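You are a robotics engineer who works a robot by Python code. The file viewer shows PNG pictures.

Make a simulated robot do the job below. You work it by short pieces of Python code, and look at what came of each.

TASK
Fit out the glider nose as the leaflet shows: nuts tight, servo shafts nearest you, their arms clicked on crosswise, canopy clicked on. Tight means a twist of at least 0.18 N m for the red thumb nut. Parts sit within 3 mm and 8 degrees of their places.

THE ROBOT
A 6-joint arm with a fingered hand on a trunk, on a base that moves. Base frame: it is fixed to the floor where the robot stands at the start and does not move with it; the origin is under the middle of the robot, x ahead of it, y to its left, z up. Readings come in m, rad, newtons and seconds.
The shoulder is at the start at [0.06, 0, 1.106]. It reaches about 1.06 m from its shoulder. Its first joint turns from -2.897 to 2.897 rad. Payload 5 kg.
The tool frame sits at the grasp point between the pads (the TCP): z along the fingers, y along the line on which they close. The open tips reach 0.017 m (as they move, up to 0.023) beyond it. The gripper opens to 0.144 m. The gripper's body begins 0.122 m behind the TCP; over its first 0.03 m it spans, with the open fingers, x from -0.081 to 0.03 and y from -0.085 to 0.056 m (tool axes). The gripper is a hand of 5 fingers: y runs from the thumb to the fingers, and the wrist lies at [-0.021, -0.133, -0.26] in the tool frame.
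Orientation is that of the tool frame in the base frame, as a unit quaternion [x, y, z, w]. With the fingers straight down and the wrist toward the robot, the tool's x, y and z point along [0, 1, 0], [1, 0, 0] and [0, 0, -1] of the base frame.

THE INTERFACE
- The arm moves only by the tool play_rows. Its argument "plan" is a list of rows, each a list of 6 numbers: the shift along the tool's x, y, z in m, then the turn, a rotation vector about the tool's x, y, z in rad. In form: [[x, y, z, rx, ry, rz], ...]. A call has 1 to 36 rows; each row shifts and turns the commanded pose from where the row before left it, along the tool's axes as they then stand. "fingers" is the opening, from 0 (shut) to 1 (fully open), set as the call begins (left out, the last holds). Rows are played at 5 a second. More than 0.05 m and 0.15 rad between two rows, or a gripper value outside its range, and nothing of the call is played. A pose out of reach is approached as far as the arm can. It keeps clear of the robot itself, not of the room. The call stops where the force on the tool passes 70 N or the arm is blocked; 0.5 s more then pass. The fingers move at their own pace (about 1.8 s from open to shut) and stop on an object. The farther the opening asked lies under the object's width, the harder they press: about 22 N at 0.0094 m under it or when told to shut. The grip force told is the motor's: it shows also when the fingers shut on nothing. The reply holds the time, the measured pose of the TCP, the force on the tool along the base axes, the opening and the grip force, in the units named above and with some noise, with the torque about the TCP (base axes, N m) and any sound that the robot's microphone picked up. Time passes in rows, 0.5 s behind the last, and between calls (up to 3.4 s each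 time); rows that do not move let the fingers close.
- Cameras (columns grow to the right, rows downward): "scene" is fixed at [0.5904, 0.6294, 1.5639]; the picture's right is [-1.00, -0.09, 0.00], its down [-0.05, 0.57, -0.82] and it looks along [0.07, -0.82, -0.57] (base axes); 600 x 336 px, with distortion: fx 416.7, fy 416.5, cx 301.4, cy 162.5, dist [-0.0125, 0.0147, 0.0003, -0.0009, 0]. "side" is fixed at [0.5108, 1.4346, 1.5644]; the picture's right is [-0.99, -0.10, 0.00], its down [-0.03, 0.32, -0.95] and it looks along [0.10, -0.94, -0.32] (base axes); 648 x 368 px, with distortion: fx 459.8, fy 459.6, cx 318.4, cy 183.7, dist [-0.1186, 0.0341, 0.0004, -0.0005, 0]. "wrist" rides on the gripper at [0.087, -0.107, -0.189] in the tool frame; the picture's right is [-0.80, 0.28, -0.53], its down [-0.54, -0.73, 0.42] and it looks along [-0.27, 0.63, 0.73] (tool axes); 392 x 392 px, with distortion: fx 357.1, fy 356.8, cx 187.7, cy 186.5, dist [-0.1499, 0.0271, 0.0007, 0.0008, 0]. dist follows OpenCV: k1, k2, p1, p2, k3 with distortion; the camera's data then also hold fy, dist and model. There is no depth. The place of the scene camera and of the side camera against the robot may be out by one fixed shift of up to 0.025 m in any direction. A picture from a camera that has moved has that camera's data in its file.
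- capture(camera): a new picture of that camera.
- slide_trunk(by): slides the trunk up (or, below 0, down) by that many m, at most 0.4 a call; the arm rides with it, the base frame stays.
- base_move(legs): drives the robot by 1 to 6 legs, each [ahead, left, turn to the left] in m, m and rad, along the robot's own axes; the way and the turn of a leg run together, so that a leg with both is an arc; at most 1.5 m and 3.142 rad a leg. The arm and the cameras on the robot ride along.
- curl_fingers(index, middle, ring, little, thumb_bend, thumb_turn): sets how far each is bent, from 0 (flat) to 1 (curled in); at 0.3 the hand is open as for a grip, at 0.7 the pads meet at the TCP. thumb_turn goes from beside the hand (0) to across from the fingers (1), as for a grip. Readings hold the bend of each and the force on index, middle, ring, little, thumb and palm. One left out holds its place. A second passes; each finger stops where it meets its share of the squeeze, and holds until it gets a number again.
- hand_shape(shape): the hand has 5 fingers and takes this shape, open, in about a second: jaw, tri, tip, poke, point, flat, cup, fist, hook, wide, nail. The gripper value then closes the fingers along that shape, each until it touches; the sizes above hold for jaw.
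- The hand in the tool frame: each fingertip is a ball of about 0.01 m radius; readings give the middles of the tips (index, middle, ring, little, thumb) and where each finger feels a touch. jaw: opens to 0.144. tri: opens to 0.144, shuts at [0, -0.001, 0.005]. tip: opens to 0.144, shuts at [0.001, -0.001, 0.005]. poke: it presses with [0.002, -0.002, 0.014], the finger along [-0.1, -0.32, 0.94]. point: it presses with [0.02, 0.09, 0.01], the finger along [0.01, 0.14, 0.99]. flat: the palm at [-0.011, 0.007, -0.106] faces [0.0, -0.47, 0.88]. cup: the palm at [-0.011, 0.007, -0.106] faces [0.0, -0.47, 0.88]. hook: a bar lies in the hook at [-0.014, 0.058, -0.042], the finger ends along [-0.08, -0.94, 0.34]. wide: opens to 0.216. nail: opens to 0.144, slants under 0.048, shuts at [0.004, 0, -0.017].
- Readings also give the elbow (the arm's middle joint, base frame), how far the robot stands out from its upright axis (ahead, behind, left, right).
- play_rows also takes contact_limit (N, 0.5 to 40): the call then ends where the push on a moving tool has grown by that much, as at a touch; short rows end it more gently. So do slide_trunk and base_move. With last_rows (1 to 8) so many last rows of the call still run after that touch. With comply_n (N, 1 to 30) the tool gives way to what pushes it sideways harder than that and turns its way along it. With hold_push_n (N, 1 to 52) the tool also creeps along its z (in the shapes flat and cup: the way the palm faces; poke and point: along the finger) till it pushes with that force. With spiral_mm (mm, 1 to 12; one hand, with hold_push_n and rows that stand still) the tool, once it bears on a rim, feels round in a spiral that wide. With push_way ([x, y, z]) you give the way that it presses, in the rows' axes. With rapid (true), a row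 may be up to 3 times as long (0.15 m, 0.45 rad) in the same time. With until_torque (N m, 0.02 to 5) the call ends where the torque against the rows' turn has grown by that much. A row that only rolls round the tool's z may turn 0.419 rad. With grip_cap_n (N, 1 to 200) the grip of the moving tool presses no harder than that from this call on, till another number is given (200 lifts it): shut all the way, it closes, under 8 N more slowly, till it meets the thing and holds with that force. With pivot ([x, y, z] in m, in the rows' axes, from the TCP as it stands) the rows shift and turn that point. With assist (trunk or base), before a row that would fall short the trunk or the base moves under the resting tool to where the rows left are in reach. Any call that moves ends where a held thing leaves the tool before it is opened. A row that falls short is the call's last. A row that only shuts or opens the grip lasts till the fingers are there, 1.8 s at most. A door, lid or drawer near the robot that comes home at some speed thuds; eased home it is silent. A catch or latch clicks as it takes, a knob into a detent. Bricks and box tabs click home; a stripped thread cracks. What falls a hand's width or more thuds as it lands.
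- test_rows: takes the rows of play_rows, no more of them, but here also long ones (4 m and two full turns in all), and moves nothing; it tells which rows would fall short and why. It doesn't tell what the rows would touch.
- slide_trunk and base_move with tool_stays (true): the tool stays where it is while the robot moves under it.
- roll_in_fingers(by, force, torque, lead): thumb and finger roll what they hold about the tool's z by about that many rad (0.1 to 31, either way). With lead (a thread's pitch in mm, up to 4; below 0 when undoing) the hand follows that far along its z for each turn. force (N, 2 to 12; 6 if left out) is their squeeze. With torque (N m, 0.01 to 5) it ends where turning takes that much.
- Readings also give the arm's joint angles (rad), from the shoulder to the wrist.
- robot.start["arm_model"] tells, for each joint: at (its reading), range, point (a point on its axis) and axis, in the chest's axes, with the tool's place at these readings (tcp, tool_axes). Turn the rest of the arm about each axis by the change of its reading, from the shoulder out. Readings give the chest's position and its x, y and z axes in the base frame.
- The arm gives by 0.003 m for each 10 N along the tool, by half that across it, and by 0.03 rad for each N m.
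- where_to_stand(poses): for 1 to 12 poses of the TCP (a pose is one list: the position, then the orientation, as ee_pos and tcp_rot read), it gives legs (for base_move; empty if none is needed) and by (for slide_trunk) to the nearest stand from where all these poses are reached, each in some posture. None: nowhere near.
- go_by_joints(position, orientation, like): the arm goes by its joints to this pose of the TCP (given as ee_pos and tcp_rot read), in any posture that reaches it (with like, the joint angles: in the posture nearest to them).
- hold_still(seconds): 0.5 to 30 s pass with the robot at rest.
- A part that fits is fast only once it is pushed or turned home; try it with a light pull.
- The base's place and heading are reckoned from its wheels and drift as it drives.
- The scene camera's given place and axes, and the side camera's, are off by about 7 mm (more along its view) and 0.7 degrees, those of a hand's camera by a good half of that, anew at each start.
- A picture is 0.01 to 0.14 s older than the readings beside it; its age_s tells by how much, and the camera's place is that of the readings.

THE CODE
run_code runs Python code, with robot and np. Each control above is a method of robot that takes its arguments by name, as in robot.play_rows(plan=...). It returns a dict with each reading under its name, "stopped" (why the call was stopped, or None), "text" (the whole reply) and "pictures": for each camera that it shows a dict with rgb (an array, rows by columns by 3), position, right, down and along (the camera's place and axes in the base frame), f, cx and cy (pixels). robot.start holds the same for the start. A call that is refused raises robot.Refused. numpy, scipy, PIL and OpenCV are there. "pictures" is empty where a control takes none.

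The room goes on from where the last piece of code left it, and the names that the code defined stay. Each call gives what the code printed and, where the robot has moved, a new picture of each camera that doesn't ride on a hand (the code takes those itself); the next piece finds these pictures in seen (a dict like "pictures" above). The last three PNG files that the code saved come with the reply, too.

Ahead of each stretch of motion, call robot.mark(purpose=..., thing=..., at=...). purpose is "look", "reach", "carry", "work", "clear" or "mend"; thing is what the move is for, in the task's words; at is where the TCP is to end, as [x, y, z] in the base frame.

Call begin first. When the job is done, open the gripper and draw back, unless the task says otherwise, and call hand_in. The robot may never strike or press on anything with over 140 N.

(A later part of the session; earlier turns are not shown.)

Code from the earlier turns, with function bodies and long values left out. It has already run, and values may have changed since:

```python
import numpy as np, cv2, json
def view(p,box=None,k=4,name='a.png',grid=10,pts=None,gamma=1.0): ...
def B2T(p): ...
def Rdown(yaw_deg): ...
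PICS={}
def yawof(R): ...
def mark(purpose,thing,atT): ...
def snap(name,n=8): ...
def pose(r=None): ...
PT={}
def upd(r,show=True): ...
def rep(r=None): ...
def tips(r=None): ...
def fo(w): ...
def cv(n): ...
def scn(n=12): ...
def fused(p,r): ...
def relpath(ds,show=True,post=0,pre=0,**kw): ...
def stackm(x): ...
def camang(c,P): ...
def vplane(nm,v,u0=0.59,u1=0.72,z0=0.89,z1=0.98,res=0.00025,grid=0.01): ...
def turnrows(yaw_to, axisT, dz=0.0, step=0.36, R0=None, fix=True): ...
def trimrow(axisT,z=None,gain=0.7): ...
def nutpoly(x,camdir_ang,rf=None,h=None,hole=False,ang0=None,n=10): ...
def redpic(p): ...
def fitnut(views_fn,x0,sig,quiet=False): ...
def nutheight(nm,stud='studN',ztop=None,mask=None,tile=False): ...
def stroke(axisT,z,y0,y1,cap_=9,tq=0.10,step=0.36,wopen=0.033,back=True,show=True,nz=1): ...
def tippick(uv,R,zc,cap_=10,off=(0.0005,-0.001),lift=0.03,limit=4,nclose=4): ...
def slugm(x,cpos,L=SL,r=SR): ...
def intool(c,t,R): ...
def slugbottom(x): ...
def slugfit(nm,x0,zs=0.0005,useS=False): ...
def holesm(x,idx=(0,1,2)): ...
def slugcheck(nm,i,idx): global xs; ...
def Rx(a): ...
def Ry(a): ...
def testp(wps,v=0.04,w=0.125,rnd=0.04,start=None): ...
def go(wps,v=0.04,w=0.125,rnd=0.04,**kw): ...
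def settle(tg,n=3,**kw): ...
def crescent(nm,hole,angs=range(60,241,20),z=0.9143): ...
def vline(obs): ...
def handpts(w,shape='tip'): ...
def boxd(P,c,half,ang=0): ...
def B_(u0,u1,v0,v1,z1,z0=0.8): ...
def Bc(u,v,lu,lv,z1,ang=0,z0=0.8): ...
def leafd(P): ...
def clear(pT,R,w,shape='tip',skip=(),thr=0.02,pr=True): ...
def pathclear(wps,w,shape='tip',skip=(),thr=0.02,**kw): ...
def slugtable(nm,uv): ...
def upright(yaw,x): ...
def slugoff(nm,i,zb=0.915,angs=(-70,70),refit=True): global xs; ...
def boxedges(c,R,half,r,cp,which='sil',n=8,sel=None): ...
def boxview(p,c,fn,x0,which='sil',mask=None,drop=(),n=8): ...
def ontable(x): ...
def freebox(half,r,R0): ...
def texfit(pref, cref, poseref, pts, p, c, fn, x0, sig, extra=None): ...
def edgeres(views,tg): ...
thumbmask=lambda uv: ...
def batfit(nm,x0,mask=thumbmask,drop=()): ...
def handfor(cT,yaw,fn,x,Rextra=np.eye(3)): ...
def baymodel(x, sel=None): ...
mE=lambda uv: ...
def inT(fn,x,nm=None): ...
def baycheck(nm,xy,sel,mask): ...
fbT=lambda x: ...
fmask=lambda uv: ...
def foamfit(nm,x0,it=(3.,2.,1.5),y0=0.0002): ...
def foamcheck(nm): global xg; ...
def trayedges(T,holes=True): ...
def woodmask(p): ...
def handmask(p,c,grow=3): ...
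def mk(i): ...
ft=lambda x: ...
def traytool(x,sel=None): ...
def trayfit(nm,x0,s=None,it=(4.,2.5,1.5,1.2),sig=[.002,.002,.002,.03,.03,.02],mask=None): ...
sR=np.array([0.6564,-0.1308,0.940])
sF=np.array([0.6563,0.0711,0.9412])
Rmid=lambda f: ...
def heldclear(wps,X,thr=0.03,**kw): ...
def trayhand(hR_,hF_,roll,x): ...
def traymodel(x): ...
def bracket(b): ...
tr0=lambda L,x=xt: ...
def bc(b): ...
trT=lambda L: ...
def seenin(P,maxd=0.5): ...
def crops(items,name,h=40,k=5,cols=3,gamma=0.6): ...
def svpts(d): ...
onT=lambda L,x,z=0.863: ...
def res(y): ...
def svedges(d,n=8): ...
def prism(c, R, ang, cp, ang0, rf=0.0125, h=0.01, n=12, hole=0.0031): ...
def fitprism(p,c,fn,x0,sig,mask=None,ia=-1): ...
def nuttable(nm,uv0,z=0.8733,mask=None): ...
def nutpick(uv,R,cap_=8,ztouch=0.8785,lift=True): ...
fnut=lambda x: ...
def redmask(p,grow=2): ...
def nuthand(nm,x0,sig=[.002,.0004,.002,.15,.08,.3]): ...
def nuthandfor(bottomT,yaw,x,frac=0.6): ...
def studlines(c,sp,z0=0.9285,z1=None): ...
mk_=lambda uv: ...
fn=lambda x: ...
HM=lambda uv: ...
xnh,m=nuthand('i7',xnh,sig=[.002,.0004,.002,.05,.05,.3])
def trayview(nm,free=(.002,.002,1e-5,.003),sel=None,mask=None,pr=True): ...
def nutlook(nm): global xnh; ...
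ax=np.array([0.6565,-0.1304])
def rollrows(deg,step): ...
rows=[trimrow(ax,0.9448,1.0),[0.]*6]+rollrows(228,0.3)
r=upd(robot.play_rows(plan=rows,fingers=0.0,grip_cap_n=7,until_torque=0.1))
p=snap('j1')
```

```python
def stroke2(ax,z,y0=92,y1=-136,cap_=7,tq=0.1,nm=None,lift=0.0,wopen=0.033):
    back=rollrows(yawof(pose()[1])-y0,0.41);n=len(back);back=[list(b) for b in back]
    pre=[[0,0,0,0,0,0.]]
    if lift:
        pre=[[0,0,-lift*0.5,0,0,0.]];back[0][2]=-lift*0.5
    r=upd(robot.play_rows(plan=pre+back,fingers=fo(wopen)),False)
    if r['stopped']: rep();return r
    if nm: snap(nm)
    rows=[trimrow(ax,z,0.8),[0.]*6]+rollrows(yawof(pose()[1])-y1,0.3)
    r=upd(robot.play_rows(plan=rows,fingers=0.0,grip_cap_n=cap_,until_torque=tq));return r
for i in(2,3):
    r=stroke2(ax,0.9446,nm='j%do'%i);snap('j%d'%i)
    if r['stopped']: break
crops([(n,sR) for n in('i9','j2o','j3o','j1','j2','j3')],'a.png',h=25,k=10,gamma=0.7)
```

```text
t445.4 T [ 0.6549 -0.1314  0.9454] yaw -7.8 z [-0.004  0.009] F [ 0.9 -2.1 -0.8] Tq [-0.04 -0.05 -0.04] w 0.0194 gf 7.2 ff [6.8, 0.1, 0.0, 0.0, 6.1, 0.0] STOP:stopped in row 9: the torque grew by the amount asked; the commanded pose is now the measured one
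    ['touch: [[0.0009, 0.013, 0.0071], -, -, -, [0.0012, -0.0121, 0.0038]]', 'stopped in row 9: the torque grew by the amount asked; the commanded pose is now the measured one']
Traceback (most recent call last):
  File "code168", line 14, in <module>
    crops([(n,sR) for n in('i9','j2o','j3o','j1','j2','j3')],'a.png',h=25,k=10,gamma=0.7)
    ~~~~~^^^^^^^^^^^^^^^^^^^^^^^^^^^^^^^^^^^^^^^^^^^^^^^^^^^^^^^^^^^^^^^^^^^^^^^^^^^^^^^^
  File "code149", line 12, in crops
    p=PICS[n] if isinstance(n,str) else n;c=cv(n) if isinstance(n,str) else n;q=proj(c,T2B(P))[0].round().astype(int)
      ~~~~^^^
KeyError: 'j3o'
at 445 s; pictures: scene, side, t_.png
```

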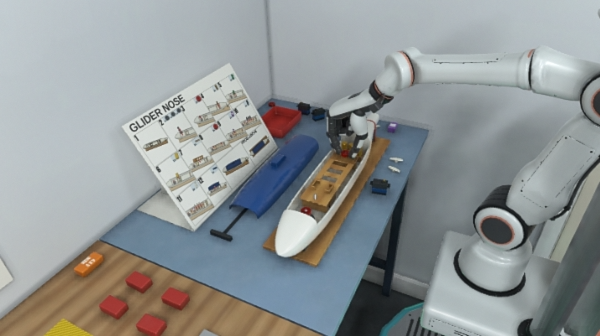

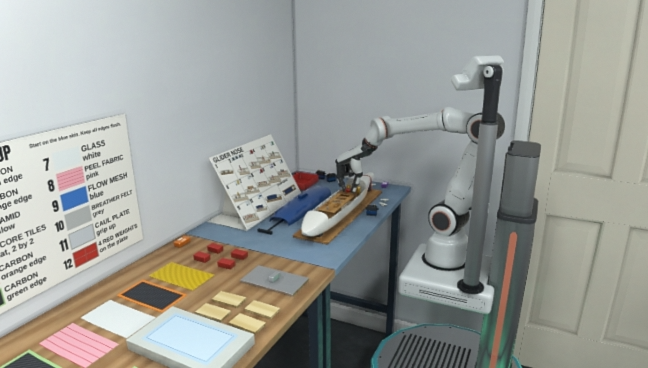

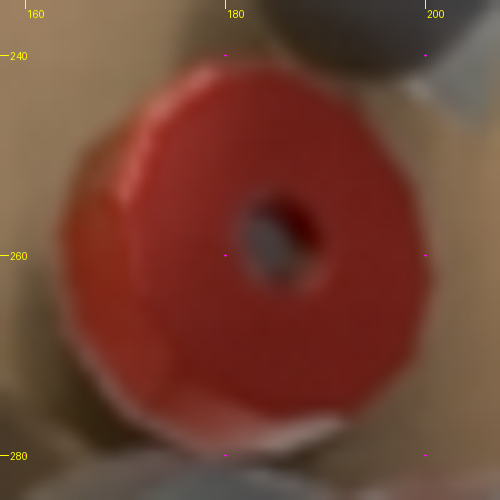

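```python
r=upd(robot.play_rows(plan=[trimrow(ax,0.945,0.8)]+rollrows(yawof(pose()[1])+136,0.26),until_torque=0.14));snap('j2')
if not r['stopped']:
    r=stroke2(ax,0.9447,tq=0.14,nm='j3o');snap('j3')
crops([(n,sR) for n in('i9','j2o','j3o','j1','j2','j3') if n in PICS],'a.png',h=25,k=10,gamma=0.7)
```

```text
t448.3 T [ 0.657  -0.1295  0.9447] yaw -135.8 z [-0.004  0.005] F [-1.4 -0.9  0.2] Tq [-0.02 -0.02  0.01] w 0.0196 gf 6.6 ff [7.5, 0.0, 0.0, 0.1, 5.4, 0.0] 
    ['touch: [[0.0009, 0.0136, 0.0055], -, -, -, [0.0022, -0.0111, 0.0043]]']
t456.8 T [ 0.6569 -0.1307  0.9452] yaw -136.1 z [-0.003  0.006] F [ 0.5 -2.3  1.6] Tq [0.   0.02 0.  ] w 0.0217 gf 6.4 ff [5.8, 0.1, 0.0, 0.1, 5.1, 0.0] 
    ['touch: [[0.0011, 0.0117, 0.0046], -, -, -, [0.0014, -0.0121, 0.0033]]']
at 457 s; pictures: scene, side, a.png
```

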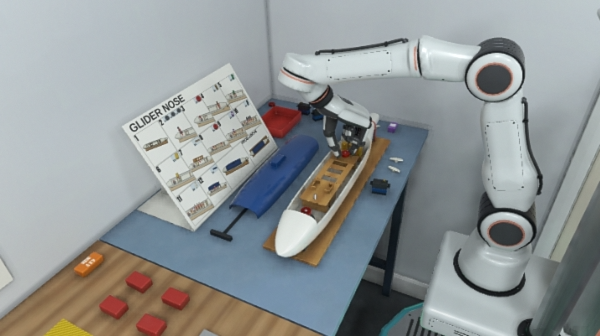

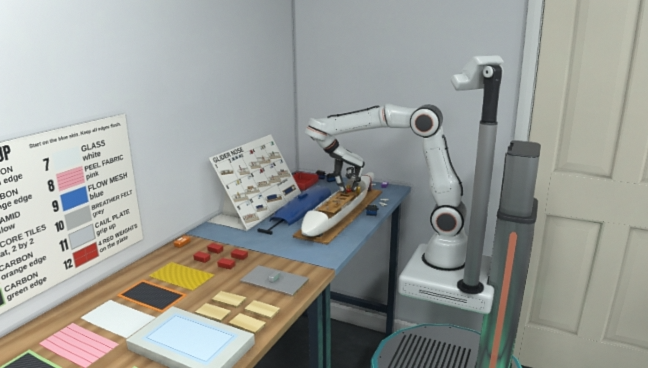

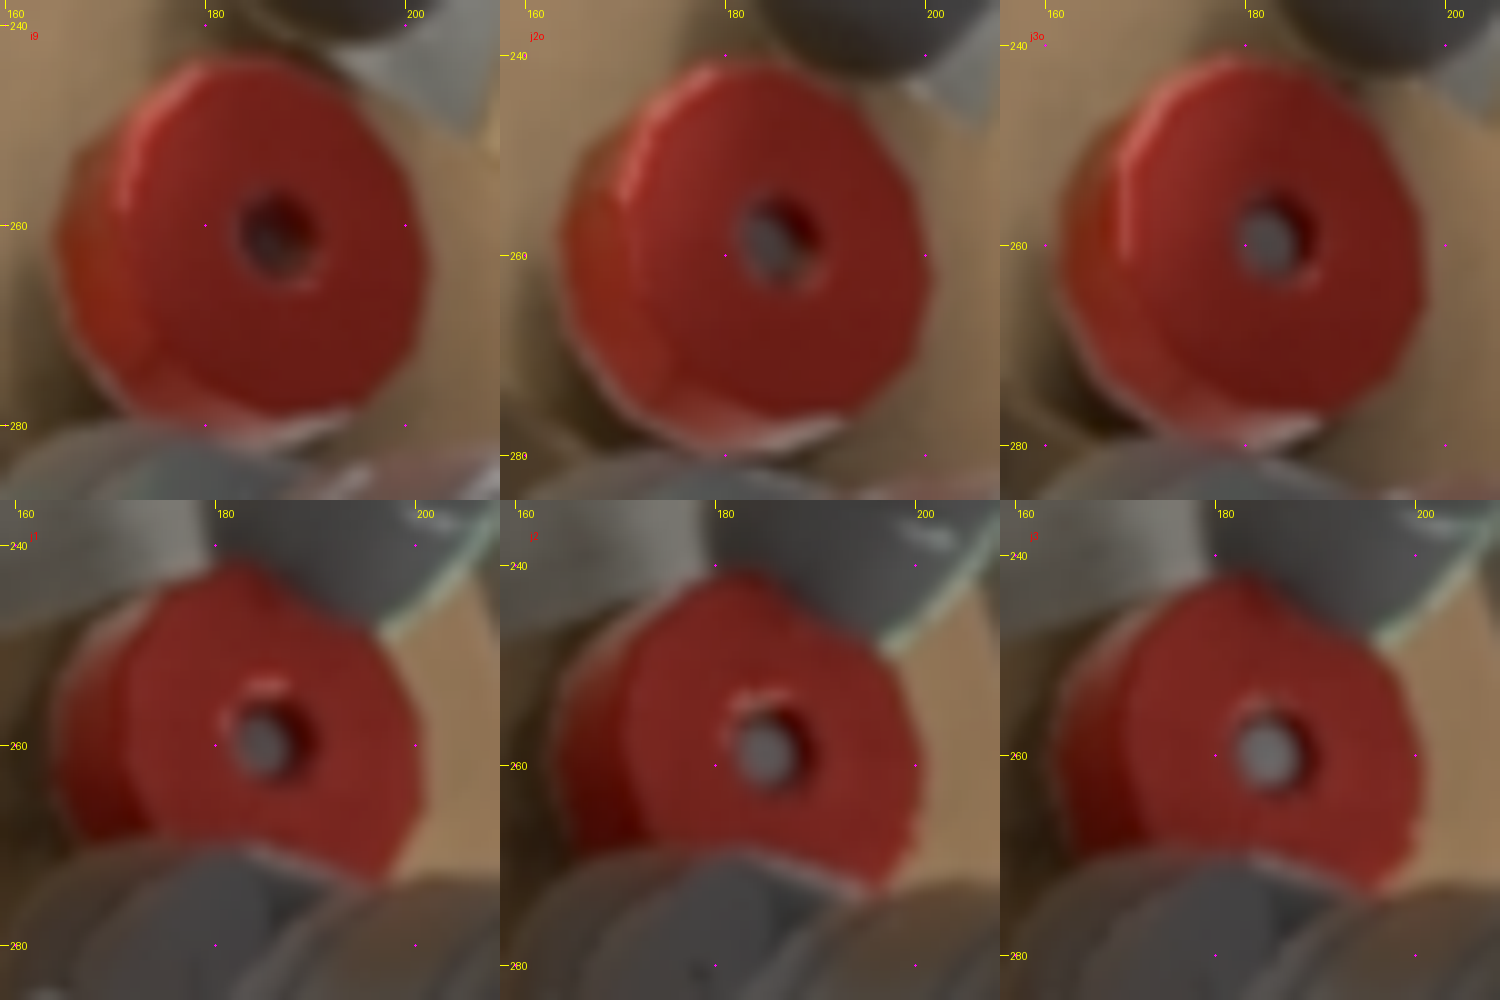

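```python
for i in(4,5,6):
    r=stroke2(ax,0.9446,tq=0.13,nm='j%do'%i,cap_=8);snap('j%d'%i)
    if r['stopped']: break
crops([(n,sR) for n in('j4o','j5o','j6o','j4','j5','j6') if n in PICS],'a.png',h=25,k=10,gamma=0.7)
```

```text
t463.8 T [ 0.6555 -0.131   0.945 ] yaw -9.2 z [-0.006  0.01 ] F [-0.9 -3.9  0.1] Tq [-0.02 -0.08 -0.04] w 0.0216 gf 7.9 ff [7.9, 0.0, 0.0, 0.0, 6.9, 0.0] STOP:stopped in row 10: the torque grew by the amount asked; the commanded pose is now the measured one
    ['touch: [[0.0011, 0.0162, 0.0093], -, -, -, [0.0012, -0.0113, 0.0038]]', 'stopped in row 10: the torque grew by the amount asked; the commanded pose is now the measured one']
at 464 s; pictures: scene, side, a.png
```

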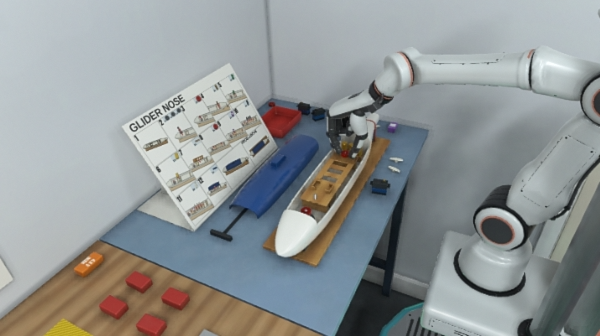

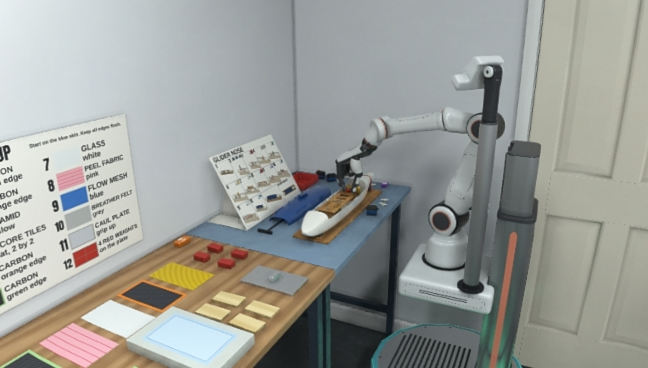

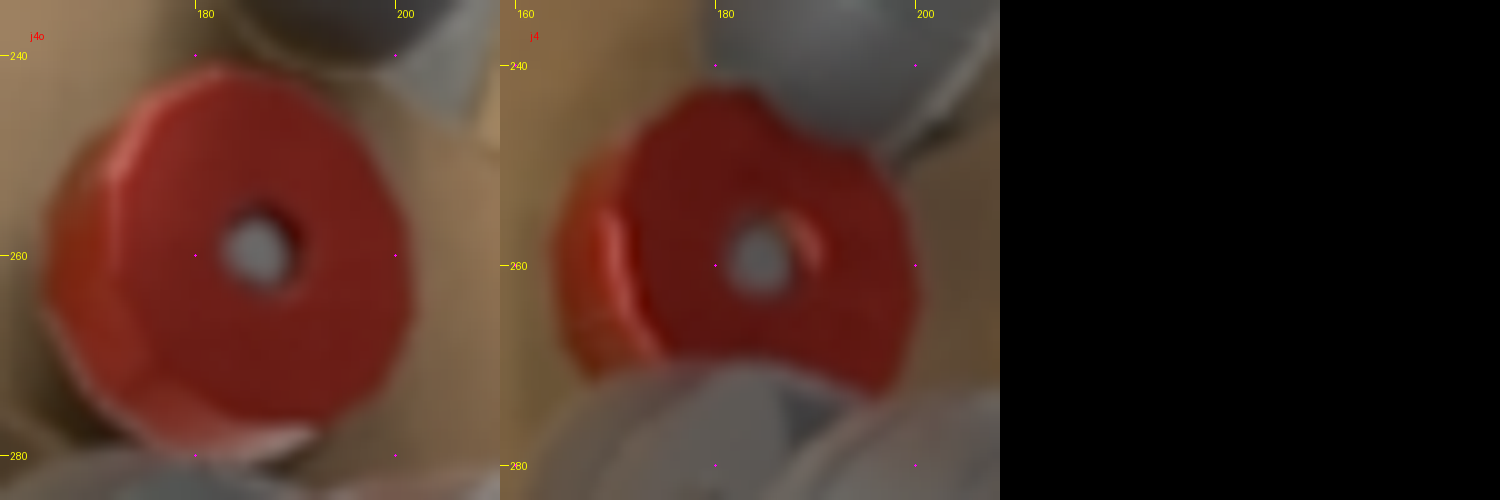

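```python
r=upd(robot.play_rows(plan=[trimrow(ax,0.9458,0.8)]+rollrows(yawof(pose()[1])+136,0.26),until_torque=0.13));snap('j4')
for i in(5,6):
    if r['stopped']: break
    r=stroke2(ax,0.9455,tq=0.13,nm='j%do'%i,cap_=8);snap('j%d'%i)
crops([(n,sR) for n in('j4o','j5o','j6o','j4','j5','j6') if n in PICS],'a.png',h=25,k=10,gamma=0.7)
```

```text
t466.9 T [ 0.6569 -0.1297  0.9456] yaw -136.2 z [-0.005  0.006] F [-2.1 -2.1  0.6] Tq [-0.05  0.    0.03] w 0.0211 gf 8.4 ff [8.5, 0.0, 0.1, 0.0, 5.7, 0.0] 
    ['touch: [[0.0004, 0.013, 0.0054], -, -, -, [0.0008, -0.011, 0.0034]]']
t475.2 T [ 0.6544 -0.1308  0.946 ] yaw -9.9 z [-0.012  0.007] F [-0.5 -3.   0.6] Tq [-0.05 -0.01 -0.04] w 0.0178 gf 8.0 ff [6.8, 0.0, 0.0, 0.0, 6.9, 0.1] STOP:stopped in row 10: the torque grew by the amount asked; the commanded pose is now the measured one
    ['touch: [[-0.0005, 0.0127, 0.0066], -, -, -, [0.0019, -0.0115, 0.0056]]', 'stopped in row 10: the torque grew by the amount asked; the commanded pose is now the measured one']
at 475 s; pictures: scene, side, a.png
```

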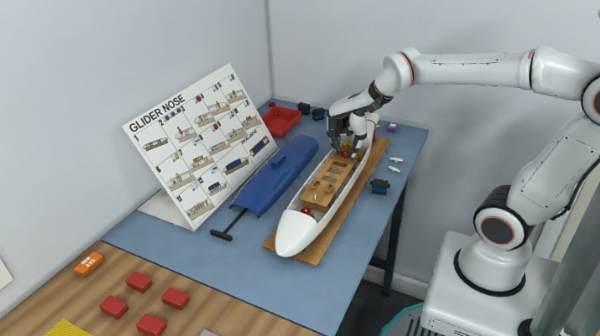

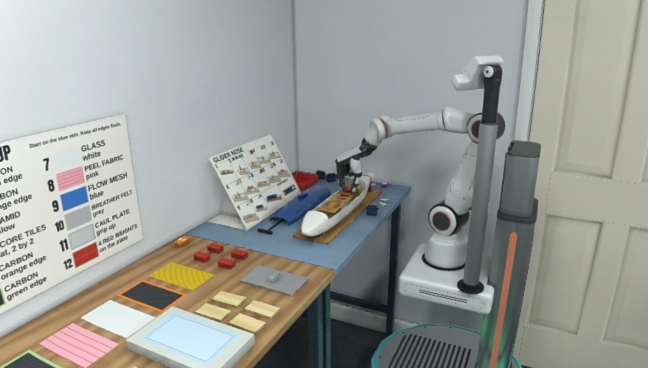

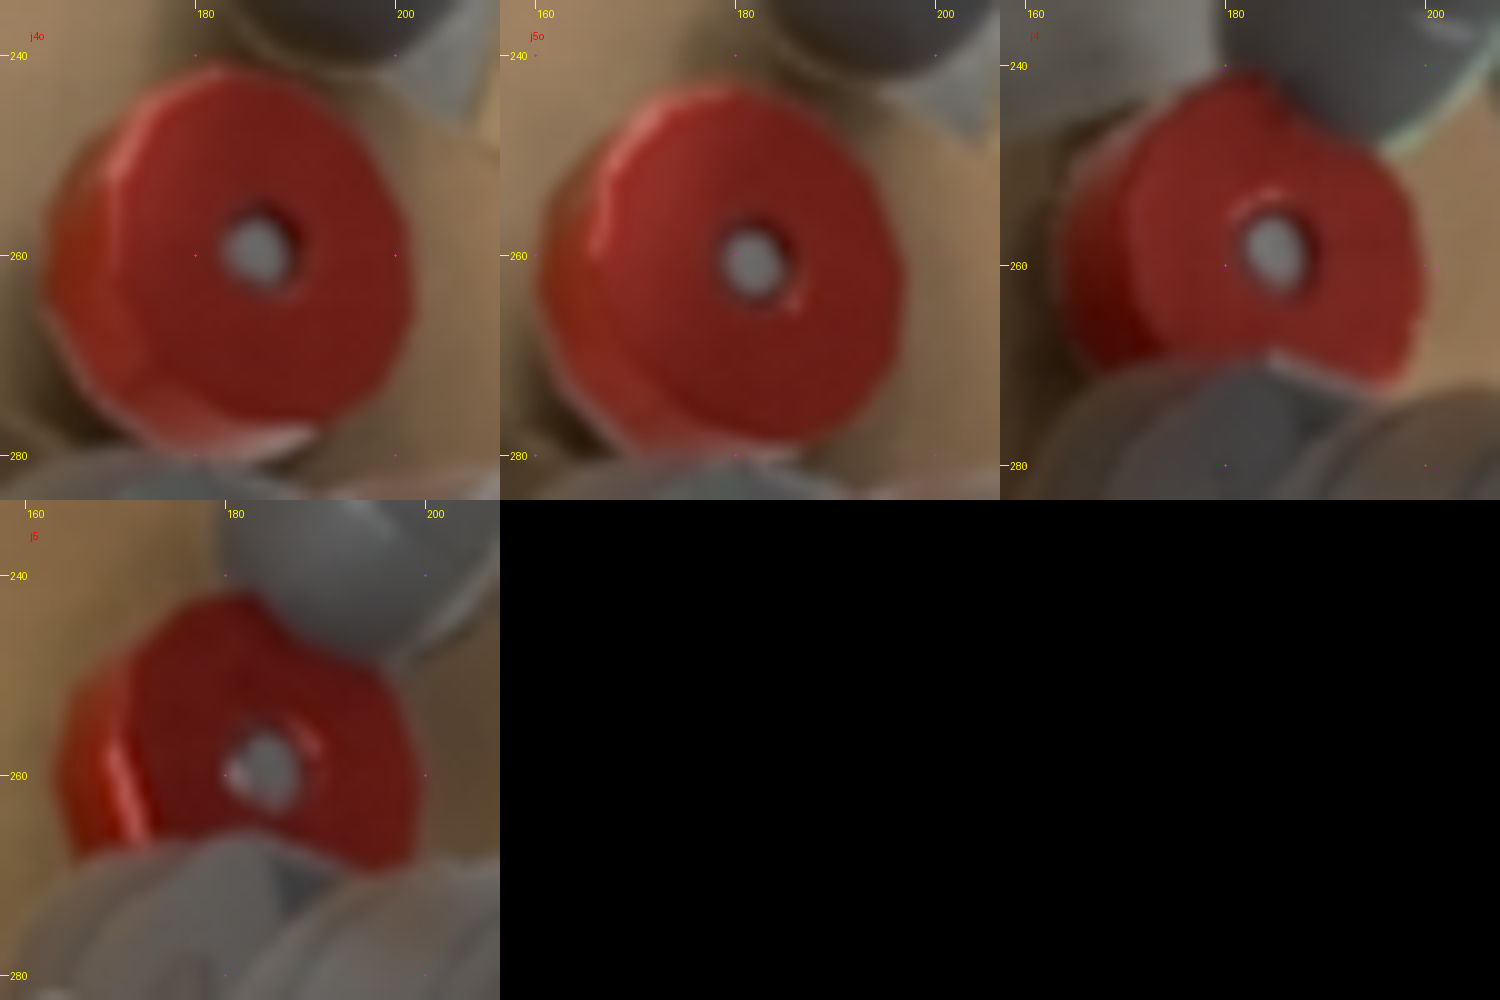

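```python
def rollvar(y0,y1,slow=(-45,35),fast=0.32,sl=0.17):
    rows=[];y=y0
    while y>y1+0.5:
        st=sl if slow[0]<y-5<slow[1] else fast;d=min(np.degrees(st),y-y1);rows.append([0,0,0,0,0,float(np.radians(d))]);y-=d
    return rows
def stroke2(ax,z,y0=92,y1=-136,cap_=8,tq=0.1,nm=None,lift=0.0,wopen=0.033,slow=(-45,35)):
    back=rollrows(yawof(pose()[1])-y0,0.41);back=[list(b) for b in back];pre=[[0,0,0,0,0,0.]]
    if lift: pre=[[0,0,0,0,0,0.],[0,0,-lift,0,0,0.]]
    r=upd(robot.play_rows(plan=pre+back,fingers=fo(wopen)),False)
    if r['stopped']: rep();return r
    if nm: snap(nm)
    rows=[trimrow(ax,z,0.8),[0.]*6]+rollvar(yawof(pose()[1]),y1,slow)
    r=upd(robot.play_rows(plan=rows,fingers=0.0,grip_cap_n=cap_,until_torque=tq));return r
r=upd(robot.play_rows(plan=[trimrow(ax,0.9452,0.8)]+rollvar(yawof(pose()[1]),-136),until_torque=0.12));snap('j5')
for i in(6,7):
    if r['stopped']: break
    r=stroke2(ax,0.945,tq=0.12,nm='j%do'%i,cap_=8);snap('j%d'%i)
crops([(n,sR) for n in('j5o','j6o','j7o','j5','j6','j7') if n in PICS],'a.png',h=25,k=10,gamma=0.7)
```

```text
t477.6 T [ 0.6575 -0.13    0.946 ] yaw -135.9 z [0.001 0.01 ] F [-2.1 -0.1  0.1] Tq [0.04 0.07 0.  ] w 0.0196 gf 7.5 ff [8.3, 0.1, 0.1, 0.0, 6.6, 0.0] 
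    ['touch: [[-0.0003, 0.0135, 0.0058], -, -, -, [0.0018, -0.0108, 0.0047]]']
t486.8 T [ 0.6565 -0.1303  0.9453] yaw -136.1 z [-0.002  0.002] F [-3.9 -0.3  0.6] Tq [0.01 0.01 0.05] w 0.0191 gf 8.0 ff [8.4, 0.0, 0.0, 0.0, 6.4, 0.1] 
    ['touch: [[0.0004, 0.0138, 0.0067], -, -, -, [0.0019, -0.0113, 0.0057]]']
t495.8 T [ 0.659  -0.1323  0.9481] yaw -135.8 z [ 0.004 -0.003] F [ 0.9 -4.4  2.9] Tq [-0.03 -0.04  0.11] w 0.0193 gf 8.5 ff [9.3, 0.0, 0.0, 0.0, 5.0, 0.1] 
    ['touch: [[-0.0024, 0.0141, 0.0082], -, -, -, [-0.002, -0.0116, 0.009]]']
at 496 s; pictures: scene, side, a.png
```

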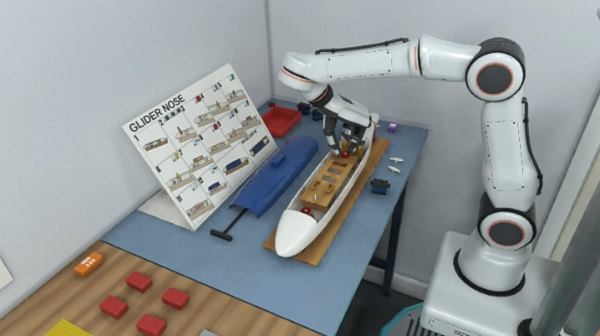

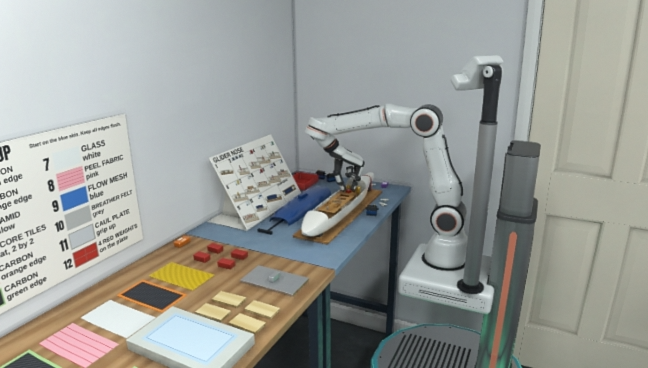

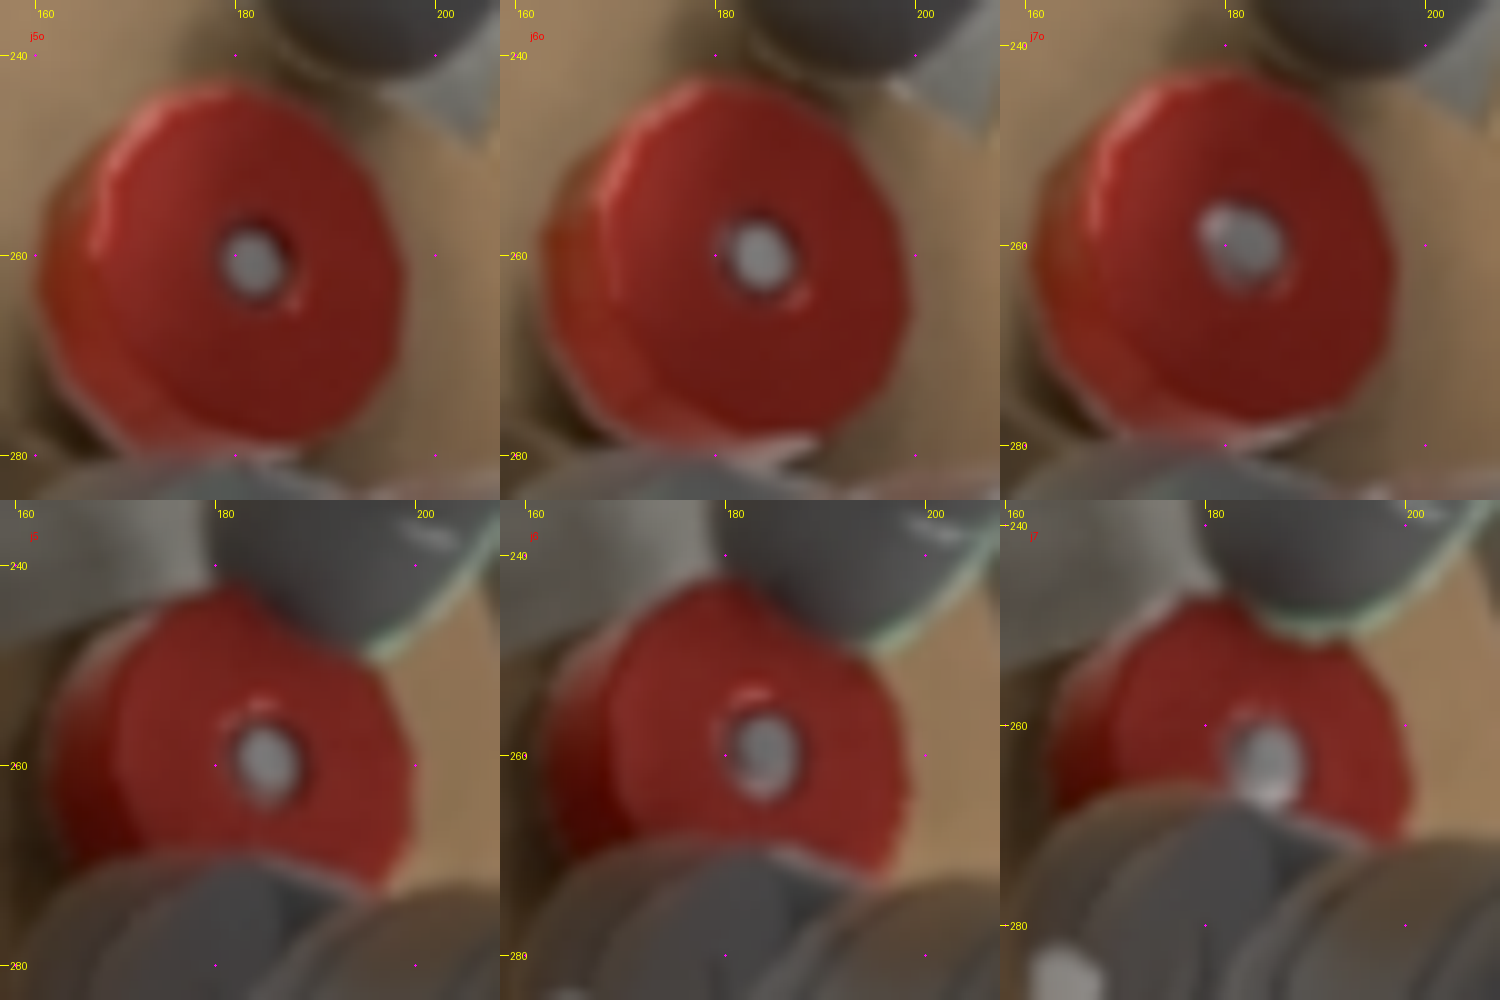

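```python
r=go([([ax[0],ax[1],0.9445],Rdown(-92))],w=0.14,pre=2,post=1,fingers=fo(0.033));tips()
p=snap('j8o');h,_=nutheight('j8o','studR',0.9395,mask=lambda uv:uv[:,1]<278)
view(p,(130,215,230,305),11,'a.png',10,gamma=0.7)
```

```text
t499.9 T [ 0.6545 -0.1272  0.9411] yaw -92.5 z [-0.008  0.011] F [-0.5  0.2  0.3] Tq [ 0.02 -0.   -0.04] w 0.0363 gf 0.1 ff [0.0, 0.0, 0.0, 0.1, 0.2, 0.0] 
tips [-0.0006, 0.0263, 0.0047] [0.0001, -0.0277, 0.0041] mid [-0.0121, -0.0064, -0.0671]
j8o stud above nut top mm 1.2 nut in tool [0.0017 0.0037 0.0016] facet 11
at 500 s; pictures: scene, side, a.png
```

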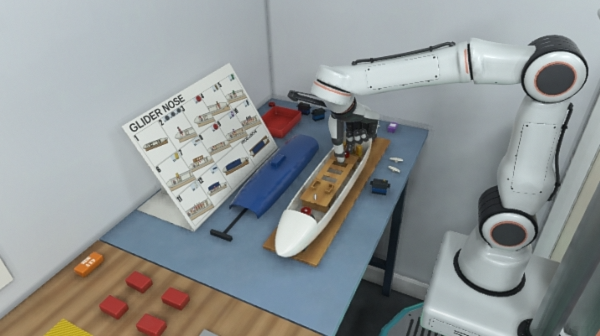

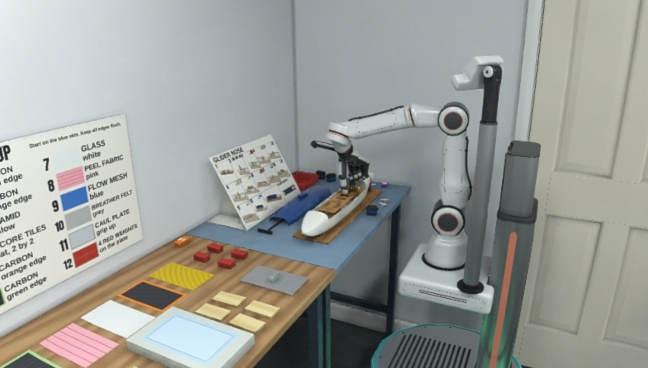

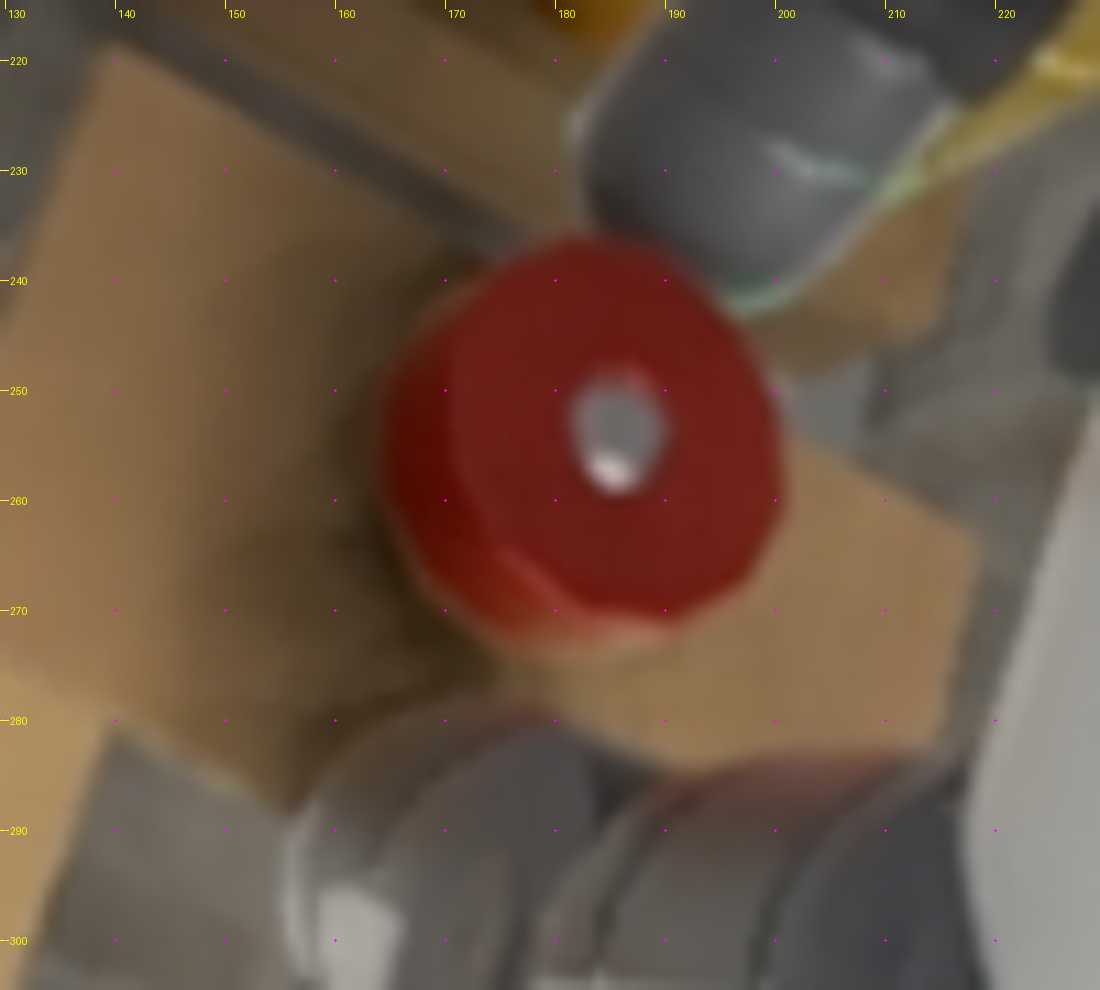

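```python
row=trimrow([0.656,-0.1312],0.9445,1.0);r1=[0,0,row[2],0,0,0];r2=[row[0],row[1],0,*row[3:]]
r=upd(robot.play_rows(plan=[r1,r2]))
r=upd(robot.play_rows(plan=[[0.]*6]*3,fingers=0.0,grip_cap_n=20));tips();snap('j8')
```

```text
t500.6 T [ 0.6576 -0.1313  0.9462] yaw -92.5 z [-0.005  0.002] F [ 0.4  0.  -0.3] Tq [ 0.03 -0.02  0.02] w 0.0363 gf 0.0 ff [0.0, 0.0, 0.1, 0.0, 0.0, 0.0] 
t502.5 T [ 0.6573 -0.1317  0.9463] yaw -92.6 z [-0.005  0.001] F [-0.7  0.1  1.3] Tq [-0.02 -0.02 -0.06] w 0.0236 gf 20.2 ff [15.0, 0.0, 0.0, 0.0, 14.2, 0.1] 
    ['mean force: [-0.34, -0.27, 0.75]', 'touch: [[0.0013, 0.0118, 0.0071], -, -, -, [-0.0004, -0.0128, 0.0065]]']
tips [0.0016, 0.0185, 0.0052] [0.0014, -0.0196, 0.0027] mid [-0.0125, -0.0044, -0.0801]
at 503 s; pictures: scene, side
```

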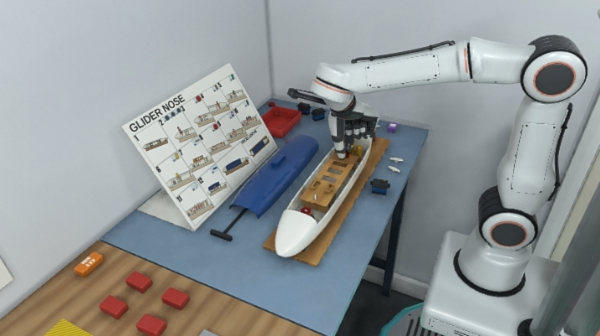

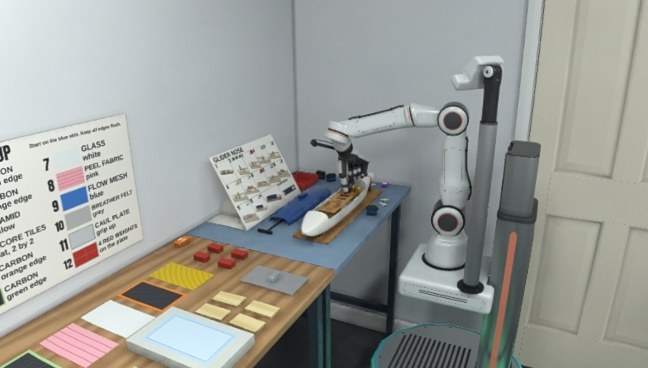

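```python
r=relpath([[0,0,0],[-0.0008,0.0004,-0.0022]],fingers=fo(0.029))
r=upd(robot.play_rows(plan=[[0.]*6]*3,fingers=0.0,grip_cap_n=22));tips();p=snap('j8')
view(p,(130,215,230,305),11,'a.png',10,gamma=0.7)
```

```text
t503.8 T [ 0.6567 -0.1311  0.944 ] yaw -92.5 z [-0.004  0.002] F [-0.1  0.3  2.6] Tq [ 0.09 -0.04  0.01] w 0.0298 gf 0.1 ff [0.3, 0.1, 0.1, 0.0, 3.7, 0.0] 
    ['touch: [[0.0017, 0.0129, 0.0044], -, -, -, [0.0048, -0.0234, 0.014]]']
t504.9 T [ 0.6558 -0.1316  0.9439] yaw -92.7 z [-0.005  0.003] F [-1.5 -0.2  3.2] Tq [ 0.06 -0.01 -0.11] w 0.0225 gf 21.4 ff [20.1, 0.0, 0.0, 0.0, 20.4, 0.0] 
    ['mean force: [0.03, -0.39, 4.1]', 'touch: [[0.0028, 0.0118, 0.0058], -, -, -, [0.0001, -0.0144, 0.0056]]']
tips [0.0029, 0.0188, 0.0058] [0.0009, -0.0212, 0.002] mid [-0.0118, -0.0047, -0.0714]
at 505 s; pictures: scene, side, a.png
```

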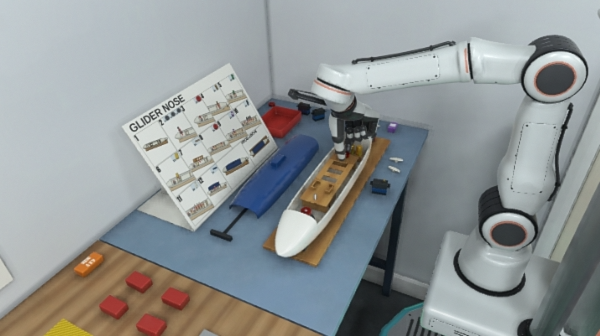

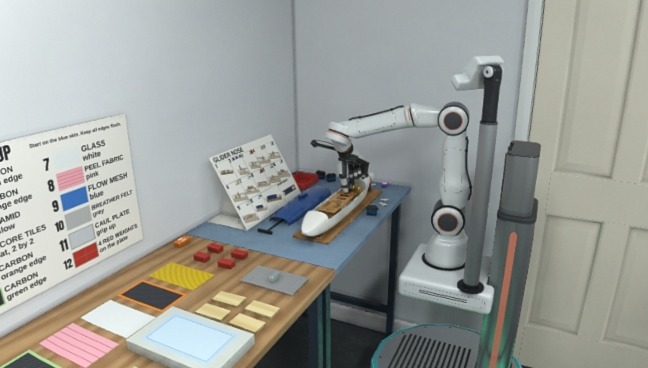

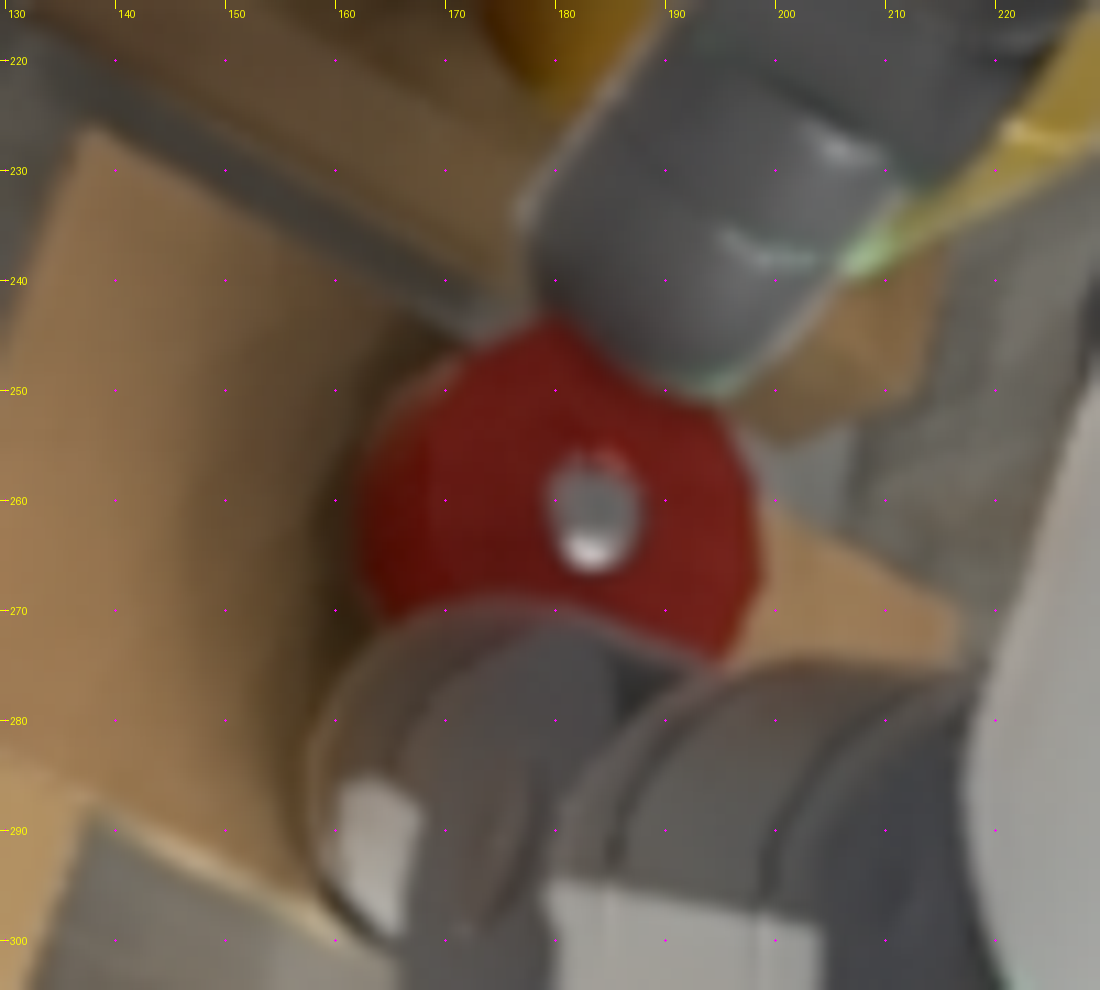

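```python
def meanft(n=12):
    A=[robot.capture(camera='wrist') for i in range(n)]
    if 'ft_torque' not in A[0]: return None
    return B2T(np.mean([a['ft_force'] for a in A],0)).round(2),B2T(np.mean([a['ft_torque'] for a in A],0)).round(3),np.std([a['ft_torque'][2] for a in A]).round(3)
m0=meanft();print(m0)
tz0=m0[1][2] if m0 else -0.09
r=upd(robot.play_rows(plan=[[0,0,0,0,0,0.04]]*22,until_torque=float(0.25-min(tz0,0))));tips();print(meanft());p=snap('j9')
view(p,(130,215,230,305),11,'a.png',10,gamma=0.7)
```

```text
None
t511.7 T [ 0.6561 -0.1319  0.9458] yaw -142.1 z [-0.     0.006] F [-0.5  2.7  6. ] Tq [ 0.06 -0.11  0.33] w 0.0202 gf 22.1 ff [19.6, 0.0, 0.1, 0.0, 22.4, 0.0] 
    ['touch: [[0.0003, 0.0114, 0.0058], -, -, -, [0.0018, -0.013, 0.0069]]']
tips [0.0003, 0.0185, 0.0049] [-0.0002, -0.0215, 0.0041] mid [-0.0117, -0.0024, -0.0832]
None
at 512 s; pictures: scene, side, a.png
```

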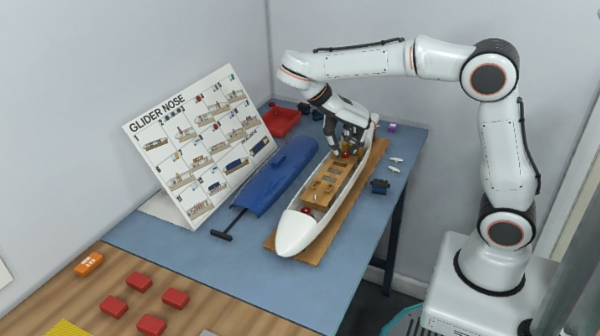

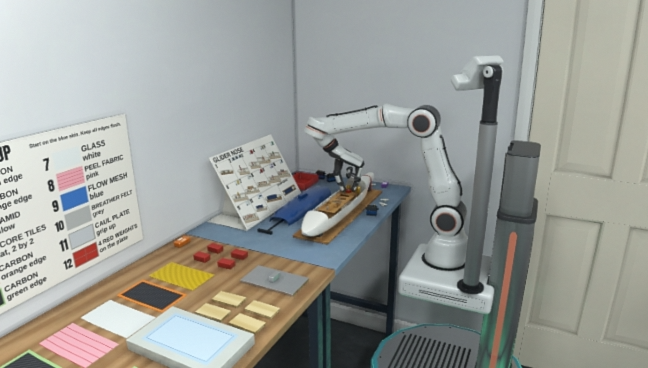

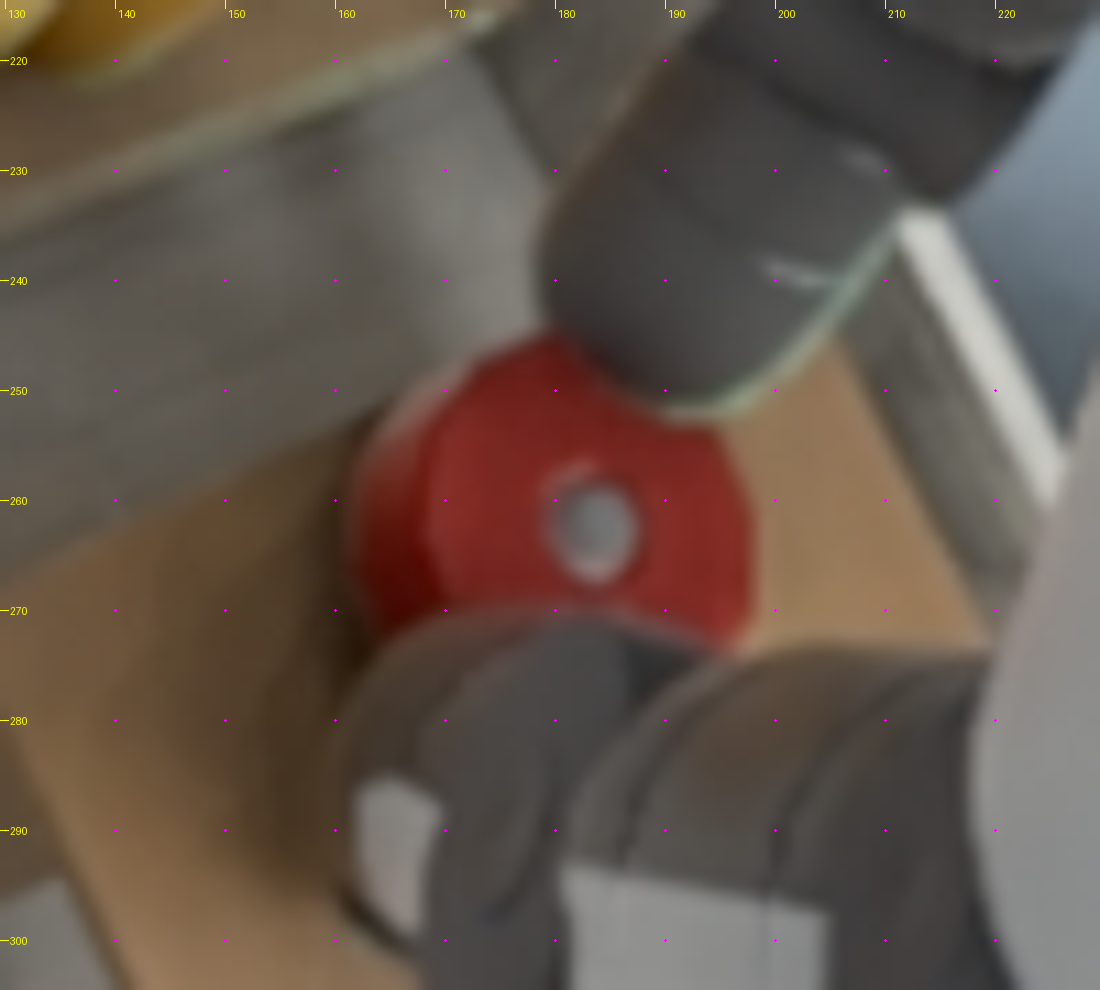

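```python
mark('clear','red nut',[0.66,-0.135,0.985])
r=relpath([[0,0,0.001],[0,0,0.004],[0,0,0.010],[0.002,-0.002,0.014],[0.004,-0.004,0.012]],fingers=fo(0.033));tips()
p=snap('j10');s=scn()
crops([('j10',sR),(s,sR)],'a.png',h=30,k=9,cols=2,gamma=0.7)
print(seenin([1.11,-0.515,0.93],0.9))
view(PICS['d1'],None,3,'b.png',20,gamma=1.0)
```

```text
t513.2 T [ 0.6612 -0.1386  0.986 ] yaw -143.0 z [-0.004  0.005] F [ 0.5 -0.  -0.3] Tq [0.   0.   0.04] w 0.0348 gf 0.1 ff [0.0, 0.1, 0.1, 0.1, 0.1, 0.1] 
tips [-0.0005, 0.0256, 0.006] [0.0009, -0.0271, 0.0034] mid [-0.0123, -0.0051, -0.0717]
[('n0', array([260.,  82.]), 0.59), ('n1', array([287.,  18.]), 0.52), ('n2', array([280.,  24.]), 0.52), ('c1', array([339.,  53.]), 0.77), ('c2', array([331.,  57.]), 0.77), ('d1', array([239.,  82.]), 0.49), ('d2', array([248.,  73.]), 0.49), ('i1', array([366., 376.]), 0.49), ('i2', array([370., 377.]), 0.48)]
at 513 s; pictures: scene, side, a.png, b.png
```

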